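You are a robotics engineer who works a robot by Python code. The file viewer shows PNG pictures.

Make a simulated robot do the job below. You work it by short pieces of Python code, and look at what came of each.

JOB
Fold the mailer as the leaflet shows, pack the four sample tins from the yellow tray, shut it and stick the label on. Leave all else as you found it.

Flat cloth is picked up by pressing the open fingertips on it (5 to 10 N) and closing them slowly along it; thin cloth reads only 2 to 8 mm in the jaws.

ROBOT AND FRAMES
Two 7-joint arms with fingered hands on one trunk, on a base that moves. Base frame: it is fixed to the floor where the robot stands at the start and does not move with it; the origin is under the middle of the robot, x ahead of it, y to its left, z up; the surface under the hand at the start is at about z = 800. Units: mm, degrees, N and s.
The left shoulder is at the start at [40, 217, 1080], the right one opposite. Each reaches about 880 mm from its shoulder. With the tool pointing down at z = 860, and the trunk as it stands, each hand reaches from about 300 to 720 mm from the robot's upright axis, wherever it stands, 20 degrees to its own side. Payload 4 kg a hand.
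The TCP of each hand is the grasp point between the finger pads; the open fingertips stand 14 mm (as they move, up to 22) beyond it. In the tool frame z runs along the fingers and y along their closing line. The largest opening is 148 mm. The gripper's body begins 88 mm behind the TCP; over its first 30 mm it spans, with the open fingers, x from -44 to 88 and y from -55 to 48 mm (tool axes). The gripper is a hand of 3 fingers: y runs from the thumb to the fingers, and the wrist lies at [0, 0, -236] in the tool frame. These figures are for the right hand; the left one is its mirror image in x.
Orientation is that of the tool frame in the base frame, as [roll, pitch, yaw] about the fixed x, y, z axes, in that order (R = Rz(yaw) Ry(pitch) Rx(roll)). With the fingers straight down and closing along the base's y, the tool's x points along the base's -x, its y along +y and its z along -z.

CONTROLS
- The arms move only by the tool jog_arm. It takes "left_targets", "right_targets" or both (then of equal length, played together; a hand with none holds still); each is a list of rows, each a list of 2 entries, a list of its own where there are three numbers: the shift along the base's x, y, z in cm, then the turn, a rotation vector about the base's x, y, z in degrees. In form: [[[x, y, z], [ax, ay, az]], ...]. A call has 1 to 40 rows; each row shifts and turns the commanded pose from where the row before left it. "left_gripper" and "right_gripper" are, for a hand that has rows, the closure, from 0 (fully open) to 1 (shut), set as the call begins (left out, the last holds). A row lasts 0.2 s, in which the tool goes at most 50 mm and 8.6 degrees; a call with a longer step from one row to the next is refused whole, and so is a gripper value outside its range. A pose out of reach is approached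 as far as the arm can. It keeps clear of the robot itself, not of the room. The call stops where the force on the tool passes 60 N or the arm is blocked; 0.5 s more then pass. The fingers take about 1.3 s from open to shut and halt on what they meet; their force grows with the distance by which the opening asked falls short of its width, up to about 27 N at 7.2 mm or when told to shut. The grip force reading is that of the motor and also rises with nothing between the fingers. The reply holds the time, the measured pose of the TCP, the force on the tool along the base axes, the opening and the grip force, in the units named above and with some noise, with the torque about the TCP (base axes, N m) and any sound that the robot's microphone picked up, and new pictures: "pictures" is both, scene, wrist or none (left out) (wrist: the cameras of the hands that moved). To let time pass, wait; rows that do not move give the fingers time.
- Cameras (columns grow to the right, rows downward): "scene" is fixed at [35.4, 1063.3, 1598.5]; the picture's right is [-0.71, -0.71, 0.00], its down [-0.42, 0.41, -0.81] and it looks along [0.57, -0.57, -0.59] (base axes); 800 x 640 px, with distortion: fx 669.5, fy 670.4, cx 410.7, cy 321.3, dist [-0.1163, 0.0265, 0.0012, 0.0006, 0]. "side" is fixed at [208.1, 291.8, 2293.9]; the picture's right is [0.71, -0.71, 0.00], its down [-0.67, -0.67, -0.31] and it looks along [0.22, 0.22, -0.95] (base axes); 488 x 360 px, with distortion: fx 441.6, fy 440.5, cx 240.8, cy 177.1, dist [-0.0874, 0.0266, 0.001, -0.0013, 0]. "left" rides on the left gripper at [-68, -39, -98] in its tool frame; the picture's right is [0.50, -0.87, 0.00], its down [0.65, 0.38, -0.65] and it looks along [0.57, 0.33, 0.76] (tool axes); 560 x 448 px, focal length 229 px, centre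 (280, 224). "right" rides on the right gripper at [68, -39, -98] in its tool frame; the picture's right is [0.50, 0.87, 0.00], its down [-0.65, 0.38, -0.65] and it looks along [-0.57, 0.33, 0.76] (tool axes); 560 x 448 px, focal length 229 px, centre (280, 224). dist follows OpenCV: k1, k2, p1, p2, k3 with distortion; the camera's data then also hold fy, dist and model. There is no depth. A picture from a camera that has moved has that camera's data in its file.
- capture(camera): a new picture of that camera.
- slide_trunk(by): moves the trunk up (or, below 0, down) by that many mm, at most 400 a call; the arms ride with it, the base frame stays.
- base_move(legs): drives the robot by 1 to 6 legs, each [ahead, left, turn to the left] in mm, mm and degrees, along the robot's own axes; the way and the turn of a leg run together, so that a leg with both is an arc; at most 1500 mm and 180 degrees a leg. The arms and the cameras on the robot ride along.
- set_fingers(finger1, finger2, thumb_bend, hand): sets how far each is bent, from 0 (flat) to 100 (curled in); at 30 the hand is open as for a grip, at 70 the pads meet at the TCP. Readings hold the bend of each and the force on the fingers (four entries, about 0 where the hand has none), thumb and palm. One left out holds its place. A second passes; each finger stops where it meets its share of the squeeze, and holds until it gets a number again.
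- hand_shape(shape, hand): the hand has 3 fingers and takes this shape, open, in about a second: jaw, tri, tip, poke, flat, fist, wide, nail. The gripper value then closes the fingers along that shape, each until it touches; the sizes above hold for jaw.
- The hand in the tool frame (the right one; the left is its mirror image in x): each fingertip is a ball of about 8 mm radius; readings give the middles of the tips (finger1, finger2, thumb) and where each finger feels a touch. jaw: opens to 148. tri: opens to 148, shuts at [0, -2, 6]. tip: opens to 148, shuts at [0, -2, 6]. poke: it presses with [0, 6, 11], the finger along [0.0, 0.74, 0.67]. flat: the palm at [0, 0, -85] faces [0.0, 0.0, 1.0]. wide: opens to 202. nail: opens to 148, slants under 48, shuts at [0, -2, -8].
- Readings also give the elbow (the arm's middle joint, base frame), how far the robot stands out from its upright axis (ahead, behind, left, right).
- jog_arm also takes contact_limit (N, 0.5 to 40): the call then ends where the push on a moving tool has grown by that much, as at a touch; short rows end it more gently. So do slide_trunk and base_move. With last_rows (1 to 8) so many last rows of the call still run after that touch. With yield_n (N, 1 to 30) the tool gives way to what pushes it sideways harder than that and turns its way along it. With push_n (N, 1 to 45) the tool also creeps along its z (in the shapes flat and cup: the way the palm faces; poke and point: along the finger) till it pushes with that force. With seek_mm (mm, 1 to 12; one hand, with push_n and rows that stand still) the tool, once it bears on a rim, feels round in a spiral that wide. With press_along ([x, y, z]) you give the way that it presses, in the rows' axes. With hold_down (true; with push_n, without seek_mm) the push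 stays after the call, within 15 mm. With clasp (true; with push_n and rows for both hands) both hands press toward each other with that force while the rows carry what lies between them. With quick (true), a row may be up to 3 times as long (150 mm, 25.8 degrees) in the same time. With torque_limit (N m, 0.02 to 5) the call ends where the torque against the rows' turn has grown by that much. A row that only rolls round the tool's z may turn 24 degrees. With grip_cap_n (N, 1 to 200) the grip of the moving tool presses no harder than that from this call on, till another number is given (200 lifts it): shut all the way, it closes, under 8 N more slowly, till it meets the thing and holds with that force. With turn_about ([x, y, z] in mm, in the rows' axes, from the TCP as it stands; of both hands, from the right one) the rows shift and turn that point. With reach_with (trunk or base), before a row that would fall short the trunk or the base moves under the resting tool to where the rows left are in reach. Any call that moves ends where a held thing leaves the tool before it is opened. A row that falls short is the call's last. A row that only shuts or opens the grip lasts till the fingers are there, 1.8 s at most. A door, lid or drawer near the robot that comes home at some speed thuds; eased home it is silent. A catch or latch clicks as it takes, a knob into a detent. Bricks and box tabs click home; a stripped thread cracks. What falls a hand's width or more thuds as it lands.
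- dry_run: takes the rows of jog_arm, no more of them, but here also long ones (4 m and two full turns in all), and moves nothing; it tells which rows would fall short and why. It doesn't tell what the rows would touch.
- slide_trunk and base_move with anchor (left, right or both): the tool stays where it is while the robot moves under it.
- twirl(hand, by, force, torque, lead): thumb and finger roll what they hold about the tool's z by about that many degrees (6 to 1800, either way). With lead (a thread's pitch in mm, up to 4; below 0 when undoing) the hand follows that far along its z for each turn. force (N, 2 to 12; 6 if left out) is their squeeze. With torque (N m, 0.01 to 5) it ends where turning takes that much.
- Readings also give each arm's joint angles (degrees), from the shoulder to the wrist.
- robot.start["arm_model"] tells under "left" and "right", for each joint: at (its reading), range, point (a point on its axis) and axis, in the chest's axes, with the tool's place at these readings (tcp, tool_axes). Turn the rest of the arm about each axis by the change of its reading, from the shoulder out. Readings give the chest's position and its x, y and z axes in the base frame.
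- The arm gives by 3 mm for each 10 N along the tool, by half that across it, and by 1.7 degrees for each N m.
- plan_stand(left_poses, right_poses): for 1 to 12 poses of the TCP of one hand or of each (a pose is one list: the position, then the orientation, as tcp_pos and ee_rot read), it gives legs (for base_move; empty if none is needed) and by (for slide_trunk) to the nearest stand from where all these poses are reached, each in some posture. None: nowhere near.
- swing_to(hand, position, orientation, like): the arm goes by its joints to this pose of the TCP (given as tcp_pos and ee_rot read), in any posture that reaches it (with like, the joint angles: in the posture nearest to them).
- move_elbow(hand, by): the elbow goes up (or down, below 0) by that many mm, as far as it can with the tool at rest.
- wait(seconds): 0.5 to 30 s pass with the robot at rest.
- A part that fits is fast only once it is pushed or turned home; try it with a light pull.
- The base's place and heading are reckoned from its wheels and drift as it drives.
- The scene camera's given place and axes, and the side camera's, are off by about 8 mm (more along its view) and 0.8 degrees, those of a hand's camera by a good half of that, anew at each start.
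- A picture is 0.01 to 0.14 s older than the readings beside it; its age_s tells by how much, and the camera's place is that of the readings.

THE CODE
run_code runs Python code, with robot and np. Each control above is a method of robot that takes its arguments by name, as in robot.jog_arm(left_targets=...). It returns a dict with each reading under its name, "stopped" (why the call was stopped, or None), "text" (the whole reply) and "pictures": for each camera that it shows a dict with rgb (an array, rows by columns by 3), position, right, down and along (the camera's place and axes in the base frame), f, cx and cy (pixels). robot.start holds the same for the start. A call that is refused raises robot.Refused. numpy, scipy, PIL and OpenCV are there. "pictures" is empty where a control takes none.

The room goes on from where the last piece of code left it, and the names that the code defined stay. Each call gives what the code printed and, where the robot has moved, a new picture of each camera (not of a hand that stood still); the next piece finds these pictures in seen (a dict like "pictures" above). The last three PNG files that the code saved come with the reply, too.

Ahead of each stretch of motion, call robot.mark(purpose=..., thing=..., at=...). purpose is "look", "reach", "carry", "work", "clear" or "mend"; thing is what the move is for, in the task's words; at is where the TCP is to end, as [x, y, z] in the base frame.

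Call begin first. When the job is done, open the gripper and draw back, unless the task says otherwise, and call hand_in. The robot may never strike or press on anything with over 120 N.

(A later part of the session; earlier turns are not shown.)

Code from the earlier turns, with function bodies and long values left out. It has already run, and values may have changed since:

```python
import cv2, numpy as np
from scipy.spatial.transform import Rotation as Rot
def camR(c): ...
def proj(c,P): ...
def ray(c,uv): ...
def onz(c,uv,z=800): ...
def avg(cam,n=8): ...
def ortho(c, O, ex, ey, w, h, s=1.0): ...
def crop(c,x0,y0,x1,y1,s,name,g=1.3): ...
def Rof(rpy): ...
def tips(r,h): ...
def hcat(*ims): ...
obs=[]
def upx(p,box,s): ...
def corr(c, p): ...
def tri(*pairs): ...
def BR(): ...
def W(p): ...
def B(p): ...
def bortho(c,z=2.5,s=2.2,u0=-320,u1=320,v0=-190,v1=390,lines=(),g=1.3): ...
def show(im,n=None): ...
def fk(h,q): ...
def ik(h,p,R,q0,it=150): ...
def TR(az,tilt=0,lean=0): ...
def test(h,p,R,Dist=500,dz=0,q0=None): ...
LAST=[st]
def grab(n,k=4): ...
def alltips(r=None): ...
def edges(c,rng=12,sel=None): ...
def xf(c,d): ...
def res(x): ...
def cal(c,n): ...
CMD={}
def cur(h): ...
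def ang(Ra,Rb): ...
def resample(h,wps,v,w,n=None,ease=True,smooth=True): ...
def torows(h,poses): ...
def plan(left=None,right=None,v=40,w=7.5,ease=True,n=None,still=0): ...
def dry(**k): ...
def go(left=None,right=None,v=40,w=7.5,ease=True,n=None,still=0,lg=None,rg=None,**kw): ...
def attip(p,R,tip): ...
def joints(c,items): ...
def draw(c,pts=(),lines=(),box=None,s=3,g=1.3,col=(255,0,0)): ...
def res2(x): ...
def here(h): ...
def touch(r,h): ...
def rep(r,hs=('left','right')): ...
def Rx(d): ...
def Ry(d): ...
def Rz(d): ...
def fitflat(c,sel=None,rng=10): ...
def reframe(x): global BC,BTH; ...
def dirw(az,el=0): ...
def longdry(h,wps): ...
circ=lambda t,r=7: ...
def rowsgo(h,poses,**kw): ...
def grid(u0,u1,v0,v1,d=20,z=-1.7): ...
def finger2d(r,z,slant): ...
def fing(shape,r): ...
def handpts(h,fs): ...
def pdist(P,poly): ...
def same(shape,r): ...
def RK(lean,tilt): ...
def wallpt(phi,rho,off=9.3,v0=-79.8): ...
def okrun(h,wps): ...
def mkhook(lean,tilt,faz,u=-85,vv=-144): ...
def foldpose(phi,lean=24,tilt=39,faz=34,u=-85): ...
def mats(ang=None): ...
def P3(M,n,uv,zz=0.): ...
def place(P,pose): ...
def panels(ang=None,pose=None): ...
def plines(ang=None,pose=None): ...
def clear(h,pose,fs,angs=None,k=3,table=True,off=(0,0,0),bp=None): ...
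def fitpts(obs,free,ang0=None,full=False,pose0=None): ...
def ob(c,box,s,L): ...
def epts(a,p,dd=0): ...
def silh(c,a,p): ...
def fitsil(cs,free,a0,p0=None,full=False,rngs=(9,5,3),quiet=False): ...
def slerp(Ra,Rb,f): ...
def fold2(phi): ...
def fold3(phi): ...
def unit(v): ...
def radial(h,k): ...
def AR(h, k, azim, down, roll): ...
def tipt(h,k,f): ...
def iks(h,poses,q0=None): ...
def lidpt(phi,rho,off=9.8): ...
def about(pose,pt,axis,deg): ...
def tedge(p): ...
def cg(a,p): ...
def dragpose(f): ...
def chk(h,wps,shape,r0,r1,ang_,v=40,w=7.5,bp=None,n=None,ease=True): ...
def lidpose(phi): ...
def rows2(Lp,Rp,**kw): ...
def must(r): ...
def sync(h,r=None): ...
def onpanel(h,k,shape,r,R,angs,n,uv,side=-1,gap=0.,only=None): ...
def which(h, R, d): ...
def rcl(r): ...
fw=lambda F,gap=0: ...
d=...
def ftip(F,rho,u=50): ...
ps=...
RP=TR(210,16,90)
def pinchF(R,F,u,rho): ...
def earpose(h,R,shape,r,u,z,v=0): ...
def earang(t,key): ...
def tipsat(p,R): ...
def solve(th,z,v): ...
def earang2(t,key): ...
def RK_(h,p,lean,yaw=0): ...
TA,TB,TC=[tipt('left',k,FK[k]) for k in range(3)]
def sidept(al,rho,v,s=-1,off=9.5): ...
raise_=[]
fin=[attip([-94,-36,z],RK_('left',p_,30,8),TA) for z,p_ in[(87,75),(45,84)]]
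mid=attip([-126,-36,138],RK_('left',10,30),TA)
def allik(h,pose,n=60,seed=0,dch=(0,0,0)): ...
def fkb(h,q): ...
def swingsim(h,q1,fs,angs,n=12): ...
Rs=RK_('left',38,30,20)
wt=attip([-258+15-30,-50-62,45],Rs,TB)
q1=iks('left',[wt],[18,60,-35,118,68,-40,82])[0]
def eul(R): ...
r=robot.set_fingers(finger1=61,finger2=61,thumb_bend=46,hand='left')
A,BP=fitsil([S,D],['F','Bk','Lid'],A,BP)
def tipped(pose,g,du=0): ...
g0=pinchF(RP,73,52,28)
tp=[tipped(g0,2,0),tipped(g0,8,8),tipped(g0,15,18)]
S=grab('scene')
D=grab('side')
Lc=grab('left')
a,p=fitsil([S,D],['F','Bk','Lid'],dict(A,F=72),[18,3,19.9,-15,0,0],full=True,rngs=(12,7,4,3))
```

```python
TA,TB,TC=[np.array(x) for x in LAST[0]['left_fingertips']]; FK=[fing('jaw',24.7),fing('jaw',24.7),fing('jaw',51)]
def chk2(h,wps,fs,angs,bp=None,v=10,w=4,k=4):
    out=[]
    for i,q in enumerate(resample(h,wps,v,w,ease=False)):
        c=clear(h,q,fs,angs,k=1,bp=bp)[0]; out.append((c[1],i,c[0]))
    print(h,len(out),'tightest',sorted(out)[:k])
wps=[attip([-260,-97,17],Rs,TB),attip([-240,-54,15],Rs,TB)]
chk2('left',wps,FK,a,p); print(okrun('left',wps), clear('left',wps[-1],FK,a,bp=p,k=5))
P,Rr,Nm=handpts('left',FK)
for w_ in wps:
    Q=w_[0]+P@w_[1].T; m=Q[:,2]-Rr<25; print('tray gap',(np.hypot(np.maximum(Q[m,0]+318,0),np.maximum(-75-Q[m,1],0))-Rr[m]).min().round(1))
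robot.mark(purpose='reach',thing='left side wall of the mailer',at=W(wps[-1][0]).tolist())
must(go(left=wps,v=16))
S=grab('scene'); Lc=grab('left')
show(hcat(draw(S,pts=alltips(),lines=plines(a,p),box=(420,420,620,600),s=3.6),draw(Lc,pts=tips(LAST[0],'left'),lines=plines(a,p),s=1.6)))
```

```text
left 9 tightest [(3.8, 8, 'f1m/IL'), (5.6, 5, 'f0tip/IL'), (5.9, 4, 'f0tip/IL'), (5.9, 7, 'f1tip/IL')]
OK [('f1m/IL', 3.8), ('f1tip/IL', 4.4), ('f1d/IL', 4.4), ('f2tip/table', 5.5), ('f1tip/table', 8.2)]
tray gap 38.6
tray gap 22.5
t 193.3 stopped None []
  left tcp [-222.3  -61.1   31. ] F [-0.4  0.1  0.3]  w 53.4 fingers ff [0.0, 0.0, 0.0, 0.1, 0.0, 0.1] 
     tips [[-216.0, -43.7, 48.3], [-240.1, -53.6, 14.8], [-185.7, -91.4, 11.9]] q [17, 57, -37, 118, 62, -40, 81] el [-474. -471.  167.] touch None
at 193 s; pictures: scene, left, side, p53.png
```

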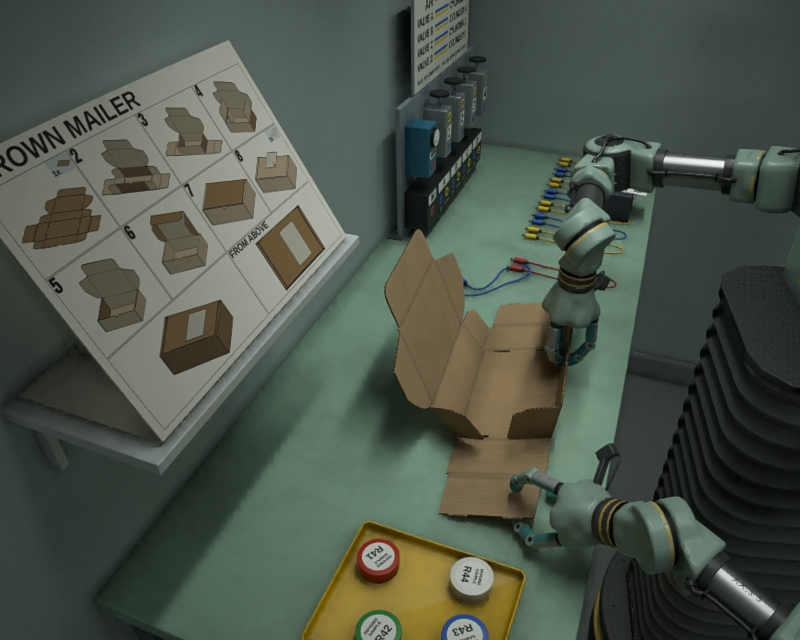

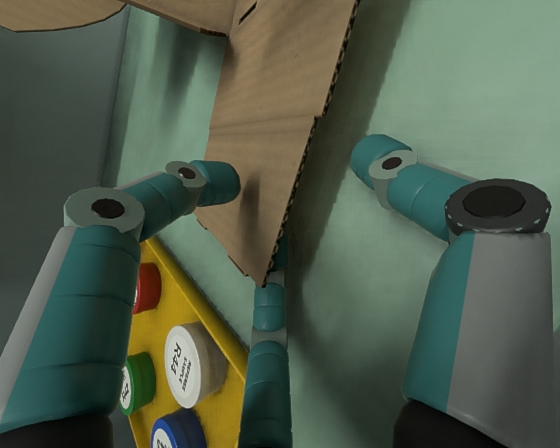

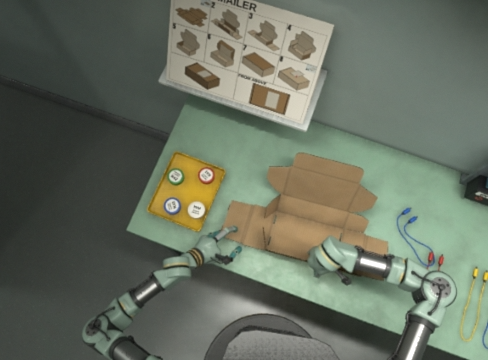

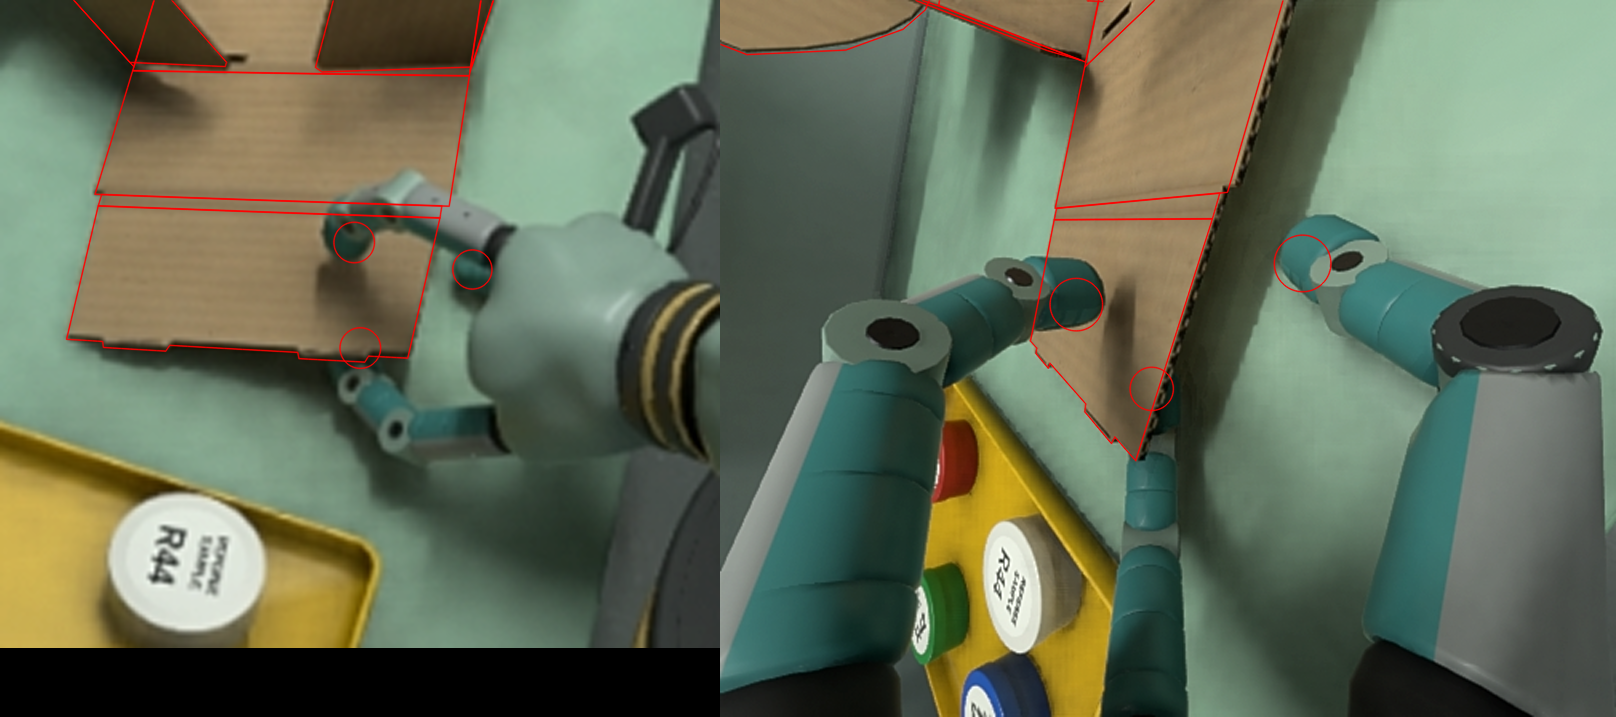

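```python
g0=pinchF(RP,74,52,28); dn=[tipped(g0,8,18),tipped(g0,1,18)]
robot.mark(purpose='work',thing='set the mailer down and hold it',at=W(dn[-1][0]).tolist())
must(go(right=dn,v=11,w=4))
must(go(right=here('right'),n=6,push_n=14,hold_down=True))
S=grab('scene'); D=grab('side'); Lc=grab('left')
a,p=fitsil([S,D],['F','Bk','Lid','OL'],dict(A,F=74,OL=10),[18,0,0,0,0,1])
show(hcat(draw(S,pts=alltips(),lines=plines(a,p),box=(380,300,680,620),s=2.3),draw(Lc,pts=tips(LAST[0],'left'),lines=plines(a,p),s=1.6)))
print(B(tips(LAST[0],'left')).round(1),LAST[0]['left_finger forces'],touch(LAST[0],'left'))
```

```text
t 194.9 stopped None []
  right tcp [ 73.4 -83.7  34.9] F [-0.23  1.04  0.7 ]  w 0.0 jaw ff [15.4, 0.1, 0.0, 0.0, 0.1, 0.0] 
     tips [[73.0, -91.3, 27.0], [65.2, -79.8, 30.5], [77.3, -79.9, 29.1]] q [79, 27, -98, 123, -154, 108, 131] el [347. -99. 296.] touch [(0, [71.9, -88.2, 28.1], [-1.1, 3.1, 1.1])]
t 196.8 stopped None []
  right tcp [ 72.5 -83.4  31.5] F [ 0.45 -3.04 11.  ] mean w 0.0 jaw ff [23.2, 0.0, 0.0, 0.0, 0.0, 0.0] 
     tips [[71.7, -92.1, 23.9], [66.2, -80.6, 27.3], [75.6, -81.4, 27.8]] q [78, 27, -98, 122, -154, 107, 131] el [ 349. -102.  296.] touch [(0, [71.6, -88.3, 24.4], [-0.1, 3.9, 0.5])]
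n [198, 185] med 0.19 pose [19.  -0.8  0.   0.   0.   0.8] {'F': 70.1, 'Bk': 64.1, 'DR': 12.3, 'Lid': 18.9, 'DL': 3.3, 'FL': 68.0, 'BL': 65.0, 'OL': 7.7}
[[-217.4  -43.8   48.1]
 [-240.1  -53.8   10.6]
 [-187.1  -91.5   11.6]] [0.0, 0.7, 0.0, 0.0, 0.1, 0.0] [(1, [-239.6, -52.1, 17.8], [0.5, 1.7, 7.2])]
at 197 s; pictures: scene, right, side, p54.png
```

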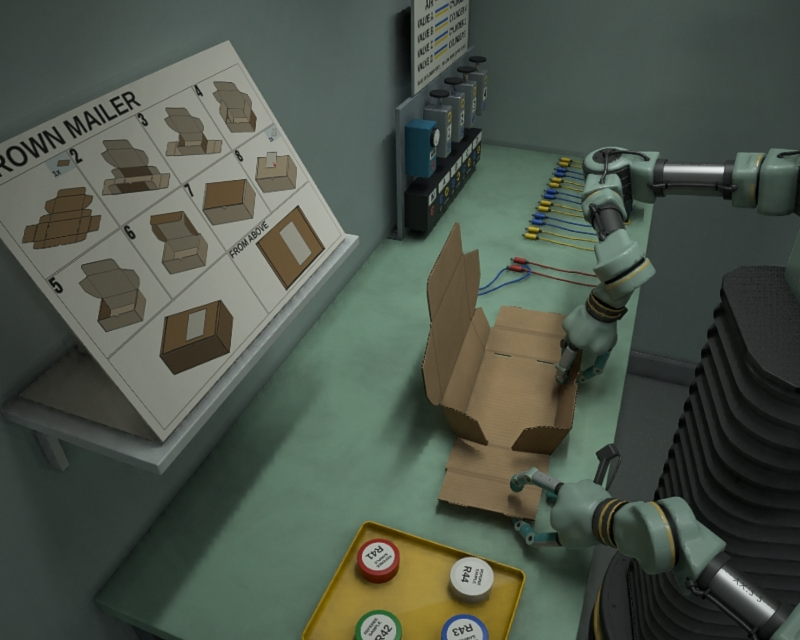

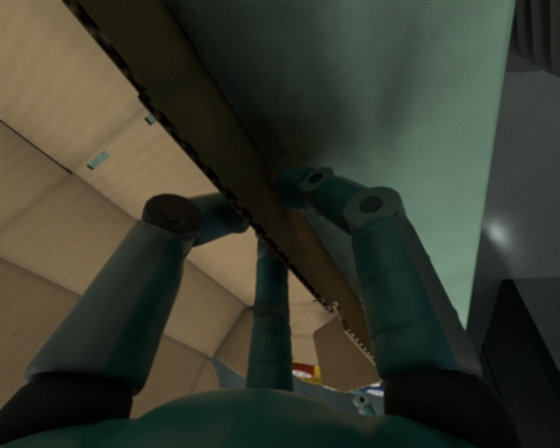

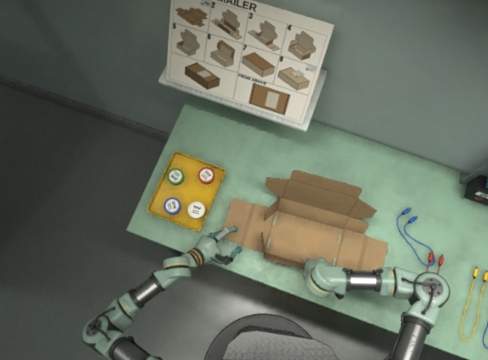

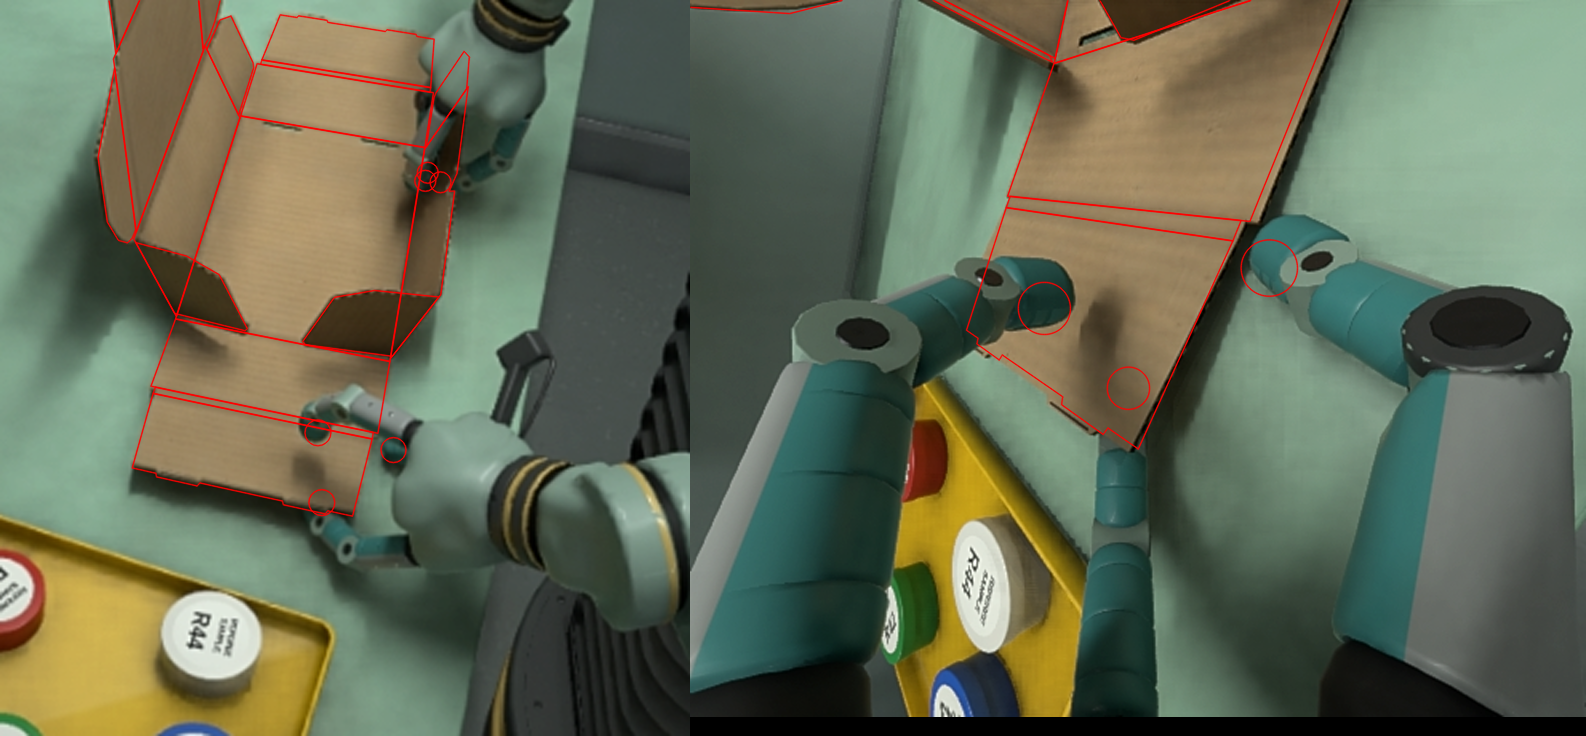

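```python
r=LAST[0]; print(r['left_fingertips'],r['left_bend'],[TA,TB,TC], B(r['left_tcp_pos']).round(1), cur('left')[0], ang(Rof(r['left_ee_rot']),CMD['left'][1]))
reframe([p[0],p[1],p[5]]); BP=np.zeros(6); A=dict(a)
print(B(tips(r,'left')).round(1))
```

```text
[[-20.9, 13.0, 5.9], [23.9, 9.6, 8.2], [0.1, -50.9, 6.1]] [61.0, 59.0, 46.0] [array([-20.9,  13. ,   5.9]), array([21.5, 11.9,  5.5]), array([  0.1, -50.9,   6.1])] [-223.7  -61.1   30.8] [-222.22  -61.42   31.21] 0.2157028564230996
[[-237.   -39.8   48.1]
 [-259.8  -49.6   10.6]
 [-207.3  -87.9   11.6]]
at 197 s; pictures: none, as the robot has not moved
```

```python
raise_=[]
for al,p_,le,yw,rho,v_ in [(14,36,30,18,140,-49),(26,30,30,14,139,-46),(38,24,30,10,138,-44),(50,17,30,6,137,-42),(62,10,30,3,136,-40),(74,3,30,0,135,-39),(87,-3,30,0,134,-38)]:
    R=RK_('left',p_,le,yw); po=attip(sidept(al,rho,v_),R,TB); raise_.append(po)
    an=dict(A,OL=al,FL=max(68,min(90,al)),BL=max(65,min(90,al))); print(al,clear('left',po,FK,an,k=4))
print(okrun('left',raise_))
robot.mark(purpose='work',thing='left side wall of the mailer (raise)',at=W(raise_[-1][0]).tolist())
must(go(left=raise_,v=18,w=5,still=2,contact_limit=None) if False else go(left=raise_,v=18,w=5,still=2))
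S=grab('scene'); D=grab('side'); Lc=grab('left')
a,p=fitsil([S,D],['F','Bk','Lid'],dict(A,OL=80,RL=3,IL=3,FL=85,BL=85),BP)
show(hcat(draw(S,pts=alltips(),lines=plines(a,p),box=(380,260,680,580),s=2.3),draw(Lc,pts=tips(LAST[0],'left'),lines=plines(a,p),s=1.6)))
```

```text
14 [('f1tip/IL', -0.5), ('f1d/IL', 1.7), ('f1m/IL', 2.8), ('f2tip/IL', 5.8)]
26 [('f1tip/IL', -0.6), ('f1d/IL', 5.9), ('f1m/IL', 8.1), ('f2tip/IL', 12.4)]
38 [('f1tip/IL', -0.6), ('f1d/IL', 9.5), ('f1m/IL', 13.5), ('f2tip/IL', 20.8)]
50 [('f1tip/IL', -0.7), ('f1d/IL', 12.2), ('f0tip/IL', 16.7), ('f1m/IL', 17.7)]
62 [('f1tip/IL', -0.8), ('f0tip/IL', 11.1), ('f1d/IL', 13.6), ('f0d/IL', 18.7)]
74 [('f1tip/IL', -0.8), ('f0tip/IL', 8.8), ('f1d/IL', 13.3), ('f1m/IL', 19.4)]
87 [('f1tip/IL', -0.8), ('f1d/IL', 11.5), ('f0tip/IL', 11.7), ('f1m/IL', 16.7)]
OK
t 200.7 stopped None []
  left tcp [-135.9  -52.3  154.6] F [-1.1   0.41  0.2 ] mean w 53.4 fingers ff [0.0, 0.6, 0.0, 0.0, 0.0, 0.1] 
     tips [[-138.4, -38.1, 175.4], [-137.2, -40.2, 144.3], [-105.2, -93.3, 156.1]] q [19, 43, -30, 109, 136, -38, 26] el [-446. -427.  114.] touch [(1, [-127.0, -37.7, 142.6], [10.2, 2.5, -1.6])]
n [160, 166] med 0.29 pose [ 1.5  2.4  0.   0.   0.  -1. ] {'F': 68.8, 'Bk': 63.2, 'DR': 12.3, 'Lid': 18.7, 'DL': 3.3, 'FL': 85.0, 'BL': 85.0, 'OL': 80.0, 'RL': 3.0, 'IL': 3.0}
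at 201 s; pictures: scene, left, side, p55.png
```

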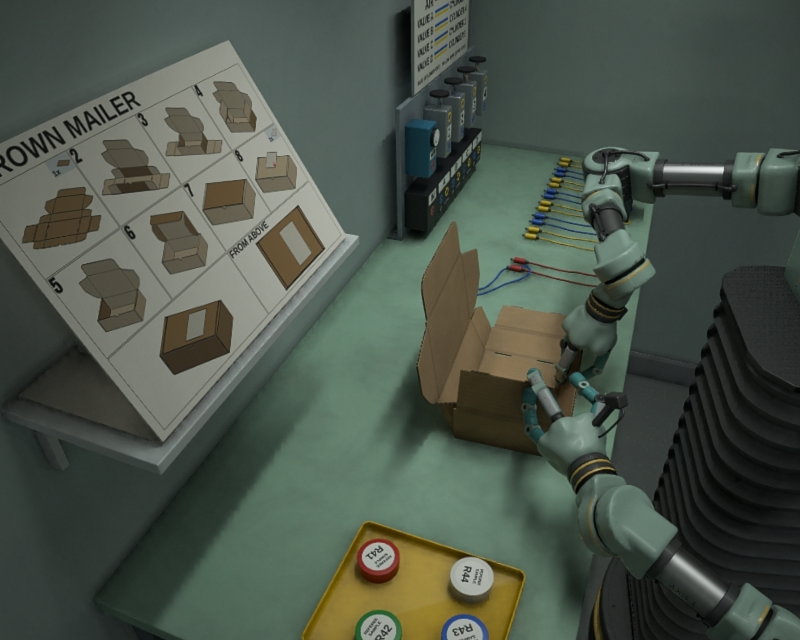

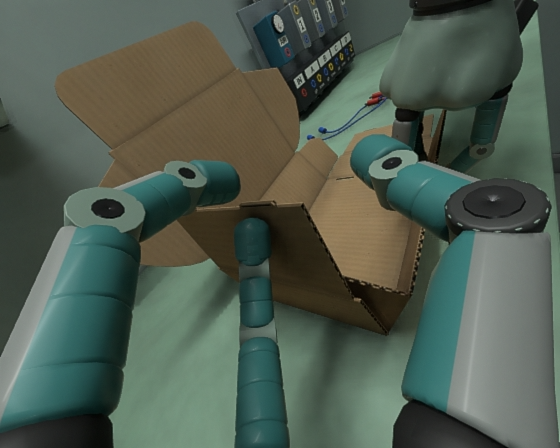

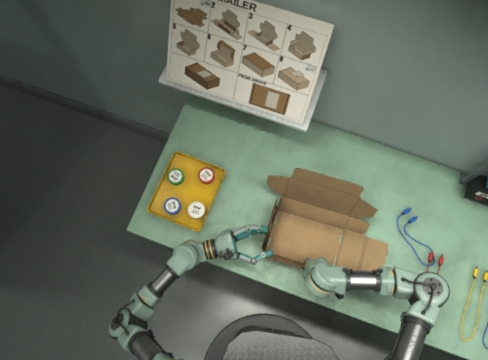

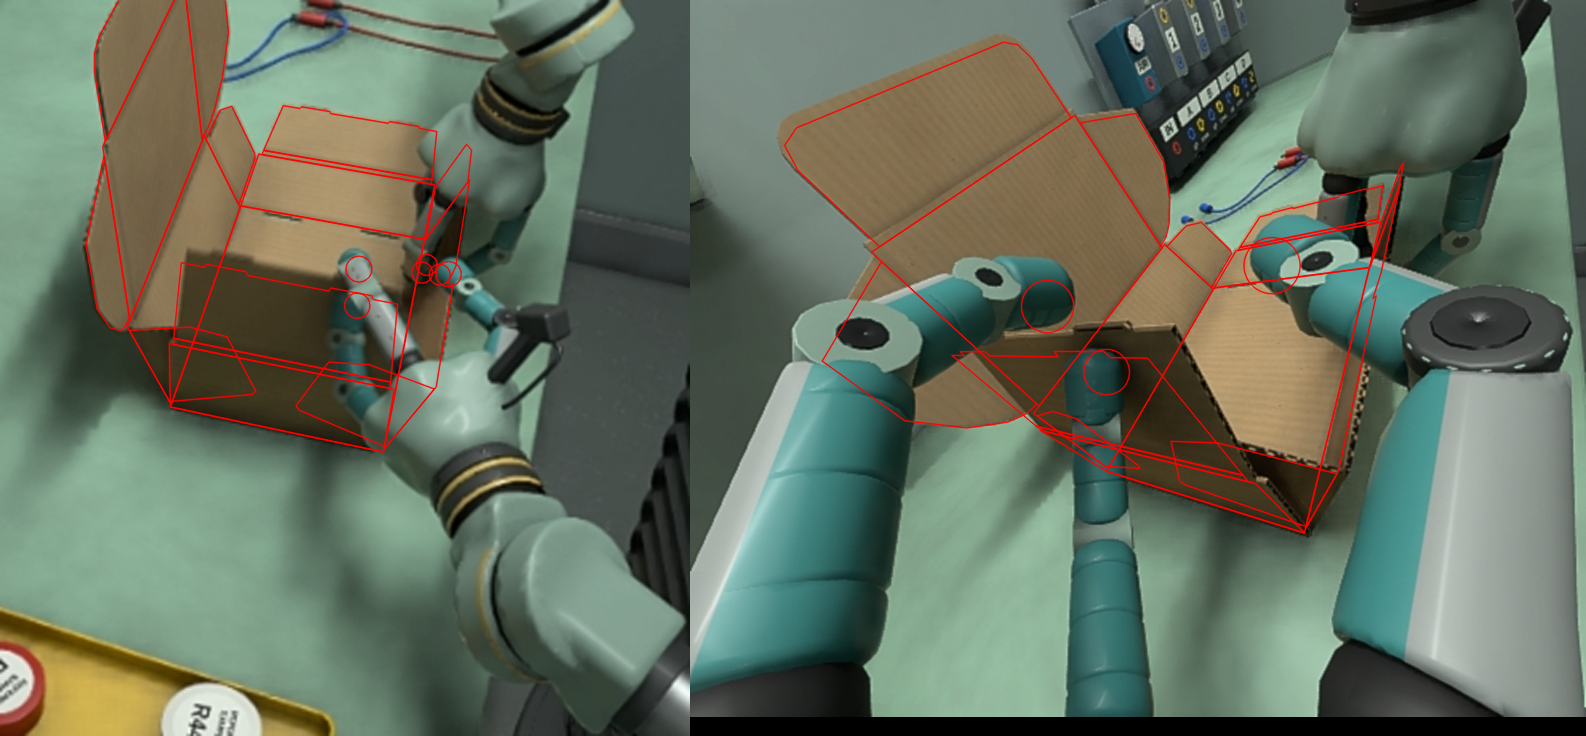

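```python
reframe([p[0],p[1],p[5]]); BP=np.zeros(6); A=dict(a)
print(LAST[0]['left_fingertips'],LAST[0]['left_bend'])
bx1=(410,350,600,470); bx2=(170,170,440,350)
show(hcat(draw(S,box=bx1,s=4.5,g=1.8),draw(Lc,box=bx2,s=3.3,g=1.6)))
```

```text
[[-20.9, 13.0, 5.9], [10.2, 11.4, 4.5], [0.1, -50.9, 6.1]] [61.0, 66.0, 46.0]
at 201 s; pictures: p56.png
```

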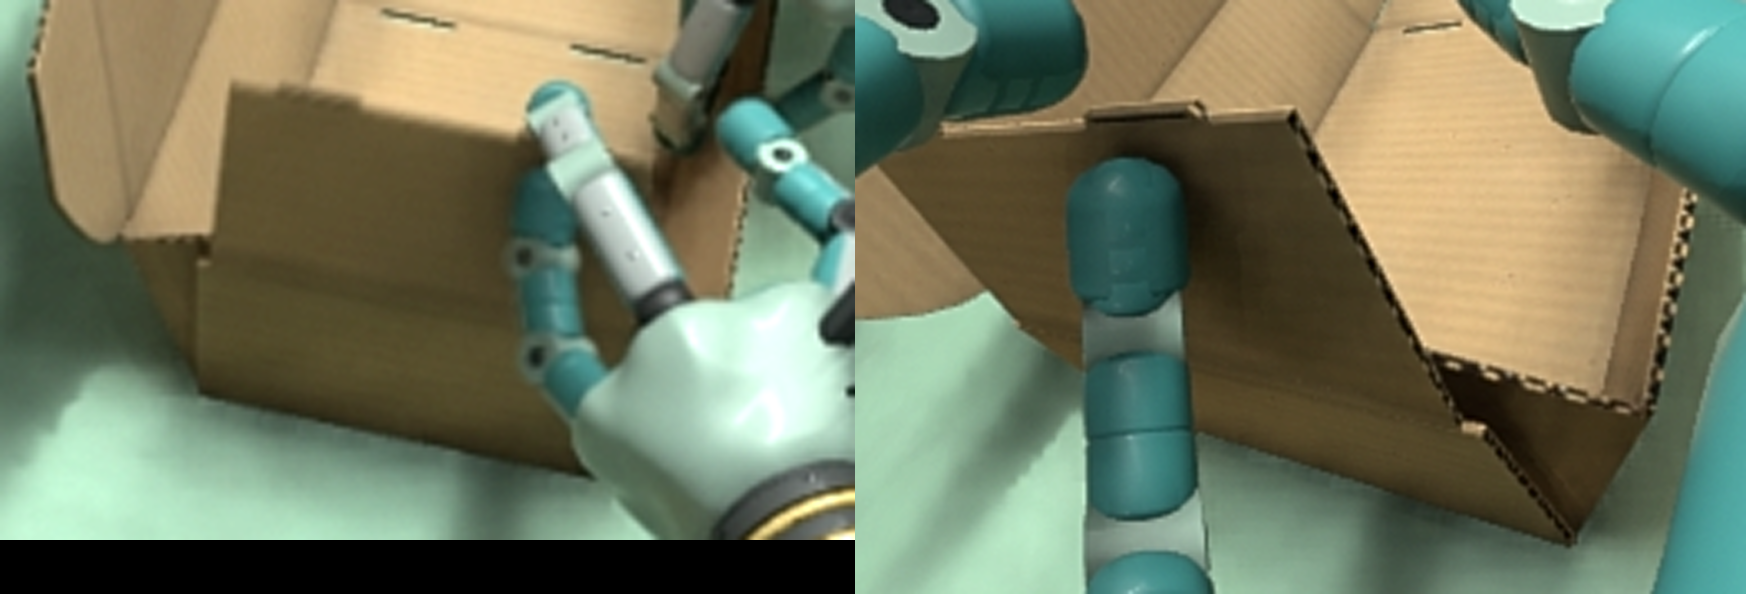

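```python
obs=ob(S,bx1,4.5,[('IL',(-273,69.3),(231,84)),('OL',(-194.5,76),(199,262)),('OL',(-119.5,76),(199,392))])+ob(Lc,bx2,3.3,[('IL',(-273,-69.3),(438,113)),('OL',(-194.5,-76),(627,428)),('OL',(-119.5,-76),(718,543))])
a,p=fitpts(obs,['OL','RL','IL'],A)
sync('right'); RV=TR(210,0,90)
ps=[pinchF(TR(210,(90-F)*16/21,90),F,52,27.5) for F in (73,78,83,87,90)]
d=cur('right')[0]-pinchF(RP,69,52,27.5)[0]; print('offset',d)
ps=[(q[0]+[d[0],0,d[2]],q[1]) for q in ps]
robot.mark(purpose='work',thing='front wall of the mailer (hold upright)',at=W(ps[-1][0]).tolist())
must(rowsgo('right',ps+[ps[-1]]*2,push_n=15,hold_down=True))
S=grab('scene'); D=grab('side'); Lc=grab('left')
a,p=fitsil([S,D],['Bk','Lid'],dict(a,F=88,FL=85),BP)
show(hcat(draw(S,pts=alltips(),lines=plines(a,p),box=(380,260,680,580),s=2.3),draw(Lc,pts=tips(LAST[0],'left'),lines=plines(a,p),s=1.6)))
print(LAST[0]['left_fingertips'],LAST[0]['left_bend'],LAST[0]['left_finger forces'])
```

```text
Traceback (most recent call last):
  File "code107", line 1, in <module>
    obs=ob(S,bx1,4.5,[('IL',(-273,69.3),(231,84)),('OL',(-194.5,76),(199,262)),('OL',(-119.5,76),(199,392))])+ob(Lc,bx2,3.3,[('IL',(-273,-69.3),(438,113)),('OL',(-194.5,-76),(627,428)),('OL',(-119.5,-76),(718,543))])
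        ~~^^^^^^^^^^^^^^^^^^^^^^^^^^^^^^^^^^^^^^^^^^^^^^^^^^^^^^^^^^^^^^^^^^^^^^^^^^^^^^^^^^^^^^^^^^^^^^^^^^^
  File "code42", line 38, in ob
    def ob(c,box,s,L): return [(c,n,uv,upx(px,box,s)) for n,uv,px in L]
                                       ~~~^^^^^^^^^^
  File "code6", line 14, in upx
    def upx(p,box,s): return (np.array(p,float)+0.5)/s-0.5+box
                             ~~~~~~~~~~~~~~~~~~~~~~~~~~~~~^~~~
ValueError: operands could not be broadcast together with shapes (2,) (4,)
at 201 s; pictures: none, as the robot has not moved
```

```python
def ob(c,box,s,L): return [(c,n,uv,upx(px,np.array(box[:2]),s)) for n,uv,px in L]
obs=ob(S,bx1,4.5,[('IL',(-273,69.3),(231,84)),('OL',(-194.5,76),(199,262)),('OL',(-119.5,76),(199,392))])+ob(Lc,bx2,3.3,[('IL',(-273,-69.3),(438,113)),('OL',(-194.5,-76),(627,428)),('OL',(-119.5,-76),(718,543))])
a,p=fitpts(obs,['OL','RL','IL'],A)
sync('right'); RV=TR(210,0,90)
ps=[pinchF(TR(210,(90-F)*16/21,90),F,52,27.5) for F in (73,78,83,87,90)]
d=cur('right')[0]-pinchF(RP,69,52,27.5)[0]; print('offset',d)
ps=[(q[0]+[d[0],0,d[2]],q[1]) for q in ps]
robot.mark(purpose='work',thing='front wall of the mailer (hold upright)',at=W(ps[-1][0]).tolist())
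must(rowsgo('right',ps+[ps[-1]]*2,push_n=15,hold_down=True))
S=grab('scene'); D=grab('side'); Lc=grab('left')
a,p=fitsil([S,D],['Bk','Lid'],dict(a,F=88,FL=85),BP)
show(hcat(draw(S,pts=alltips(),lines=plines(a,p),box=(380,260,680,580),s=2.3),draw(Lc,pts=tips(LAST[0],'left'),lines=plines(a,p),s=1.6)))
print(LAST[0]['left_fingertips'],LAST[0]['left_bend'],LAST[0]['left_finger forces'])
```

```text
rms 0.73 pose [-1.3 -2.7  0.   0.   0.   0.1] {'F': 68.8, 'Bk': 63.2, 'DR': 12.3, 'Lid': 18.7, 'DL': 3.3, 'FL': 85.0, 'BL': 85.0, 'OL': 82.1, 'RL': 0.6, 'IL': 11.8}
offset [-0.36  1.43 -5.7 ]
t 202.6 stopped None []
  right tcp [ 52.1 -74.6  31.5] F [ 0.62 -3.52 14.86] mean w 0.0 jaw ff [24.5, 0.0, 0.1, 0.0, 0.0, 0.0] 
     tips [[51.1, -85.0, 26.4], [45.0, -72.7, 27.0], [55.2, -73.6, 27.4]] q [77, 27, -92, 108, -136, 105, 117] el [ 330. -102.  292.] touch [(0, [50.7, -80.8, 26.8], [-0.4, 4.1, 0.4])]
n [169, 206] med 0.35 pose [ 0.3 -0.5  0.   0.   0.   0. ] {'F': 88.0, 'Bk': 62.7, 'DR': 12.3, 'Lid': 19.2, 'DL': 3.3, 'FL': 85.0, 'BL': 85.0, 'OL': 82.1, 'RL': 0.6, 'IL': 11.8}
[[-20.9, 13.0, 5.9], [21.0, 1.4, 10.7], [0.1, -50.9, 6.1]] [61.0, 63.0, 46.0] [0.1, 0.8, 0.0, 0.0, 0.1, 0.0]
at 203 s; pictures: scene, right, side, p57.png
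```

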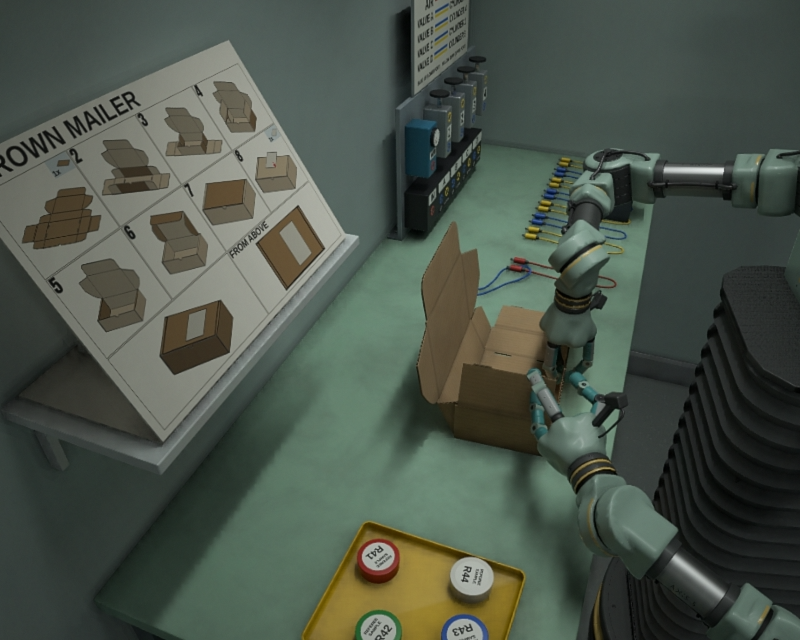

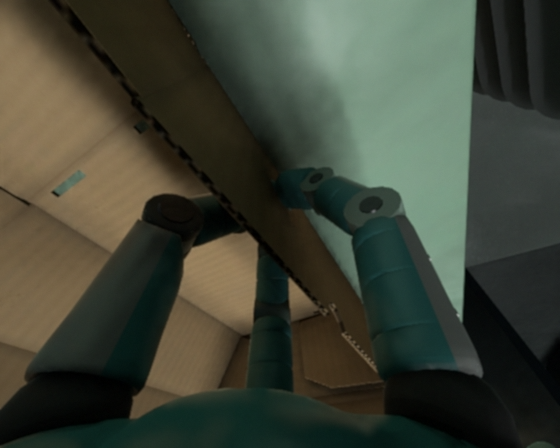

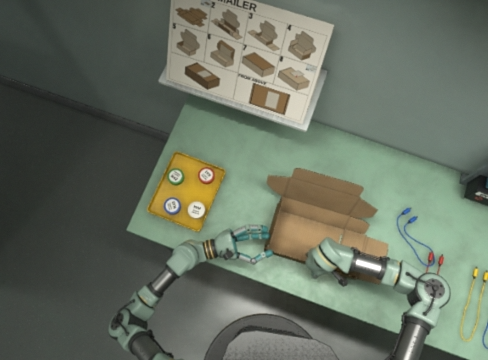

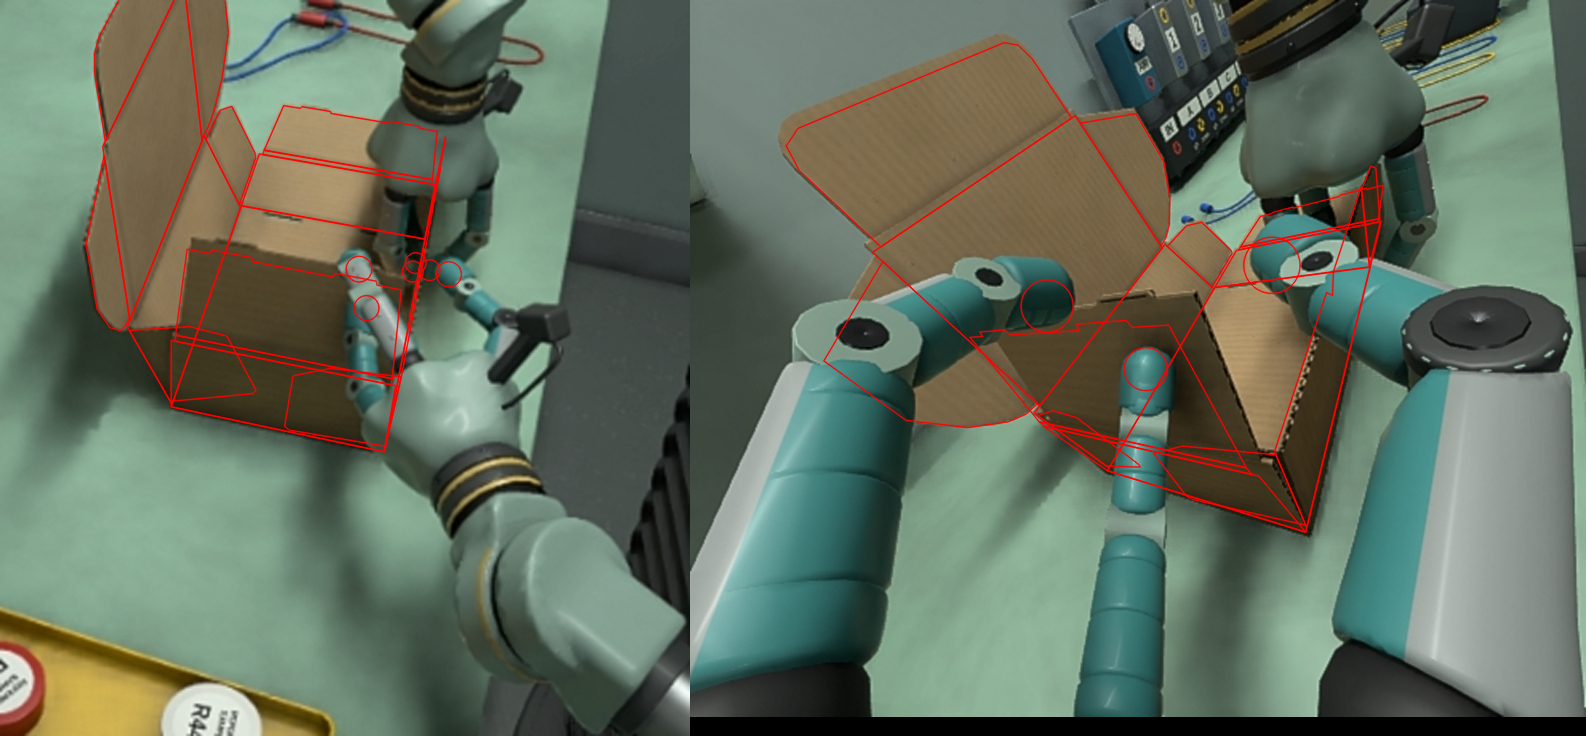

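```python
A=dict(a); print(B(tips(LAST[0],'left')).round(1))
FK=same('jaw',24); TA,TB,TC=[tipt('left',k,FK[k]) for k in range(3)]
def rollpt(psi,l,v,s=-1,H=(118.5,81)):
    q=np.radians(psi); return np.array([s*(H[0]-l*np.sin(q)+9.5*np.cos(q)),v,H[1]+l*np.cos(q)+9.5*np.sin(q)])
roll=[attip(rollpt(ps_,l_,v_),RK_('left',p_,le,yw),TA) for ps_,l_,v_,p_,le,yw in [(13,56,-58,17,30,0),(30,48,-58,35,30,0),(50,36,-58,56,32,3),(70,27,-58,69,35,6),(85,23.5,-57,73,36,8)]]
for q,ps_ in zip(roll,(13,30,50,70,85)):
    print(ps_,(q[0]+np.array([TA,TB,TC])@q[1].T).round().tolist(),clear('left',q,FK,dict(A,F=90,OL=90,RL=8,IL=ps_-8,FL=90,BL=90),k=5))
p0,R0=cur('left')
tr=[(p0+[0,-13,0],R0),(p0+[0,-18,-6],R0),attip([-128,-58,150],RK_('left',4,30),TA),roll[0]]
print(okrun('left',tr+roll[1:])); print(iks('left',tr+roll[1:])[3:])
for q in tr: print((q[0]+np.array([TA,TB,TC])@q[1].T).round().tolist())
```

```text
[[-139.4  -43.   175.6]
 [-127.1  -50.4  134.3]
 [-105.3  -97.7  156.3]]
13 [[-115.0, -58.0, 138.0], [-127.0, -58.0, 98.0], [-104.0, -89.0, 113.0]] [('f0tip/IL', -1.4), ('f1tip/IL', 1.5), ('f1tip/RL', 8.0), ('f2tip/IL', 9.2), ('f0d/IL', 10.4)]
30 [[-103.0, -58.0, 127.0], [-127.0, -58.0, 93.0], [-100.0, -89.0, 100.0]] [('f0tip/IL', -1.5), ('f1tip/IL', 2.1), ('f1tip/RL', 3.6), ('f2tip/IL', 8.7), ('f1tip/OL', 9.0)]
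50 [[-97.0, -58.0, 111.0], [-131.0, -60.0, 88.0], [-102.0, -89.0, 84.0]] [('f0tip/IL', -1.6), ('f1tip/RL', 3.8), ('f1tip/IL', 3.8), ('f2tip/F', 6.0), ('f1tip/OL', 7.1)]
70 [[-96.0, -58.0, 99.0], [-135.0, -62.0, 84.0], [-105.0, -89.0, 72.0]] [('f0tip/IL', -1.5), ('f2tip/F', 2.2), ('f1tip/RL', 6.0), ('f1tip/IL', 6.0), ('f1tip/OL', 7.3)]
85 [[-96.0, -57.0, 93.0], [-135.0, -63.0, 80.0], [-105.0, -88.0, 66.0]] [('f0tip/IL', -1.4), ('f2tip/F', 1.4), ('f1tip/RL', 5.7), ('f1tip/OL', 6.0), ('f1tip/IL', 6.2)]
OK
[([31, 52, -49, 115, 108, -30, 44], 0, [-479, -416, 172]), ([44, 52, -58, 123, 79, -44, 78], 0, [-483, -381, 203]), ([52, 46, -64, 131, 67, -76, 104], 0, [-459, -332, 208]), ([56, 39, -71, 134, 66, -99, 120], 0, [-429, -294, 209]), ([57, 36, -74, 134, 66, -107, 126], 0, [-415, -280, 207])]
[[-139.0, -55.0, 176.0], [-137.0, -55.0, 134.0], [-119.0, -86.0, 156.0]]
[[-139.0, -60.0, 170.0], [-137.0, -60.0, 128.0], [-119.0, -91.0, 150.0]]
[[-128.0, -58.0, 150.0], [-131.0, -58.0, 109.0], [-111.0, -89.0, 128.0]]
[[-115.0, -58.0, 138.0], [-127.0, -58.0, 98.0], [-104.0, -89.0, 113.0]]
at 203 s; pictures: scene, side
```

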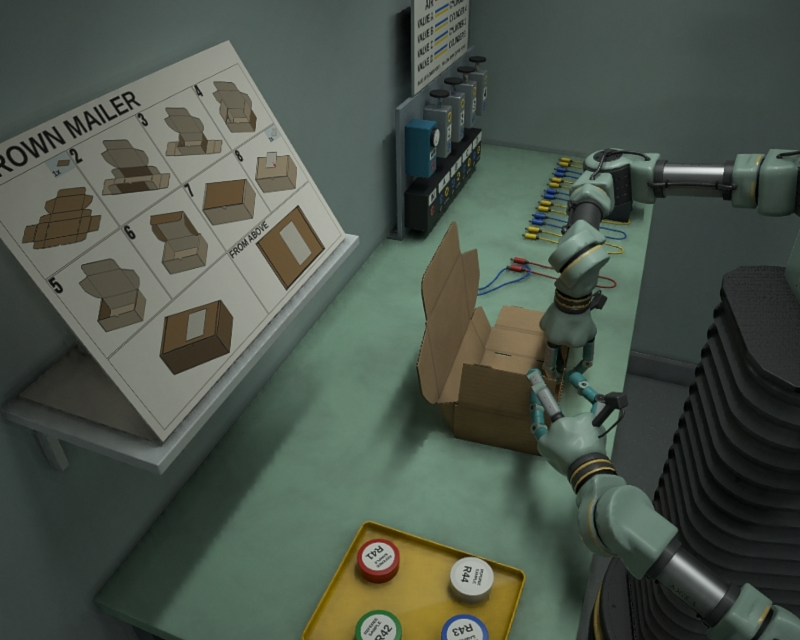

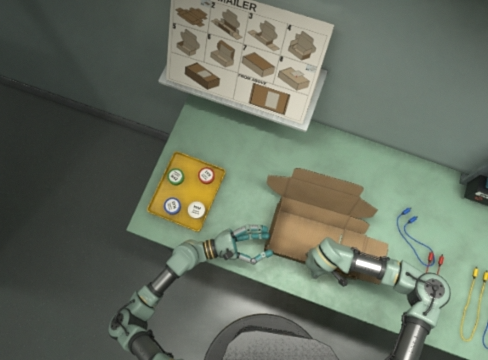

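```python
robot.mark(purpose='work',thing='left inner wall of the mailer (roll over)',at=W(roll[-1][0]).tolist())
def lerp(a,b,f): return (a[0]+(b[0]-a[0])*f,slerp(a[1],b[1],f))
ps=[tr[0],tr[1],lerp(tr[1],tr[2],.5),tr[2],lerp(tr[2],tr[3],.4),lerp(tr[2],tr[3],.75),tr[3],tr[3]]
must(rowsgo('left',ps,left_gripper=0.842))
print(LAST[0]['left_fingertips'],LAST[0]['left_bend'])
S=grab('scene'); D=grab('side'); Lc=grab('left')
a=dict(A,F=90,OL=88,RL=3,IL=14,FL=90,BL=88)
show(hcat(draw(S,pts=alltips(),lines=plines(a),box=(400,300,640,520),s=3.2),draw(Lc,pts=tips(LAST[0],'left'),lines=plines(a),s=1.6)))
```

```text
t 204.8 stopped None []
  left tcp [-121.6  -70.   117.6] F [-1.57 -0.17 -0.2 ]  w 32.3 wide ff [1.3, 0.6, 0.0, 0.0, 0.0, 0.0] 
     tips [[-115.4, -53.7, 140.7], [-127.8, -56.4, 98.1], [-105.2, -87.5, 112.1]] q [31, 52, -48, 116, 106, -31, 47] el [-477. -418.  166.] touch [(0, [-106.6, -52.9, 138.4], [8.8, 0.9, -2.3]), (1, [-118.8, -56.9, 94.1], [9.0, -0.5, -4.0])]
[[-24.0, 14.4, 7.4], [20.4, 12.0, 6.6], [0.6, -23.8, 6.2]] [59.0, 62.0, 62.0]
at 205 s; pictures: scene, left, side, p58.png
```

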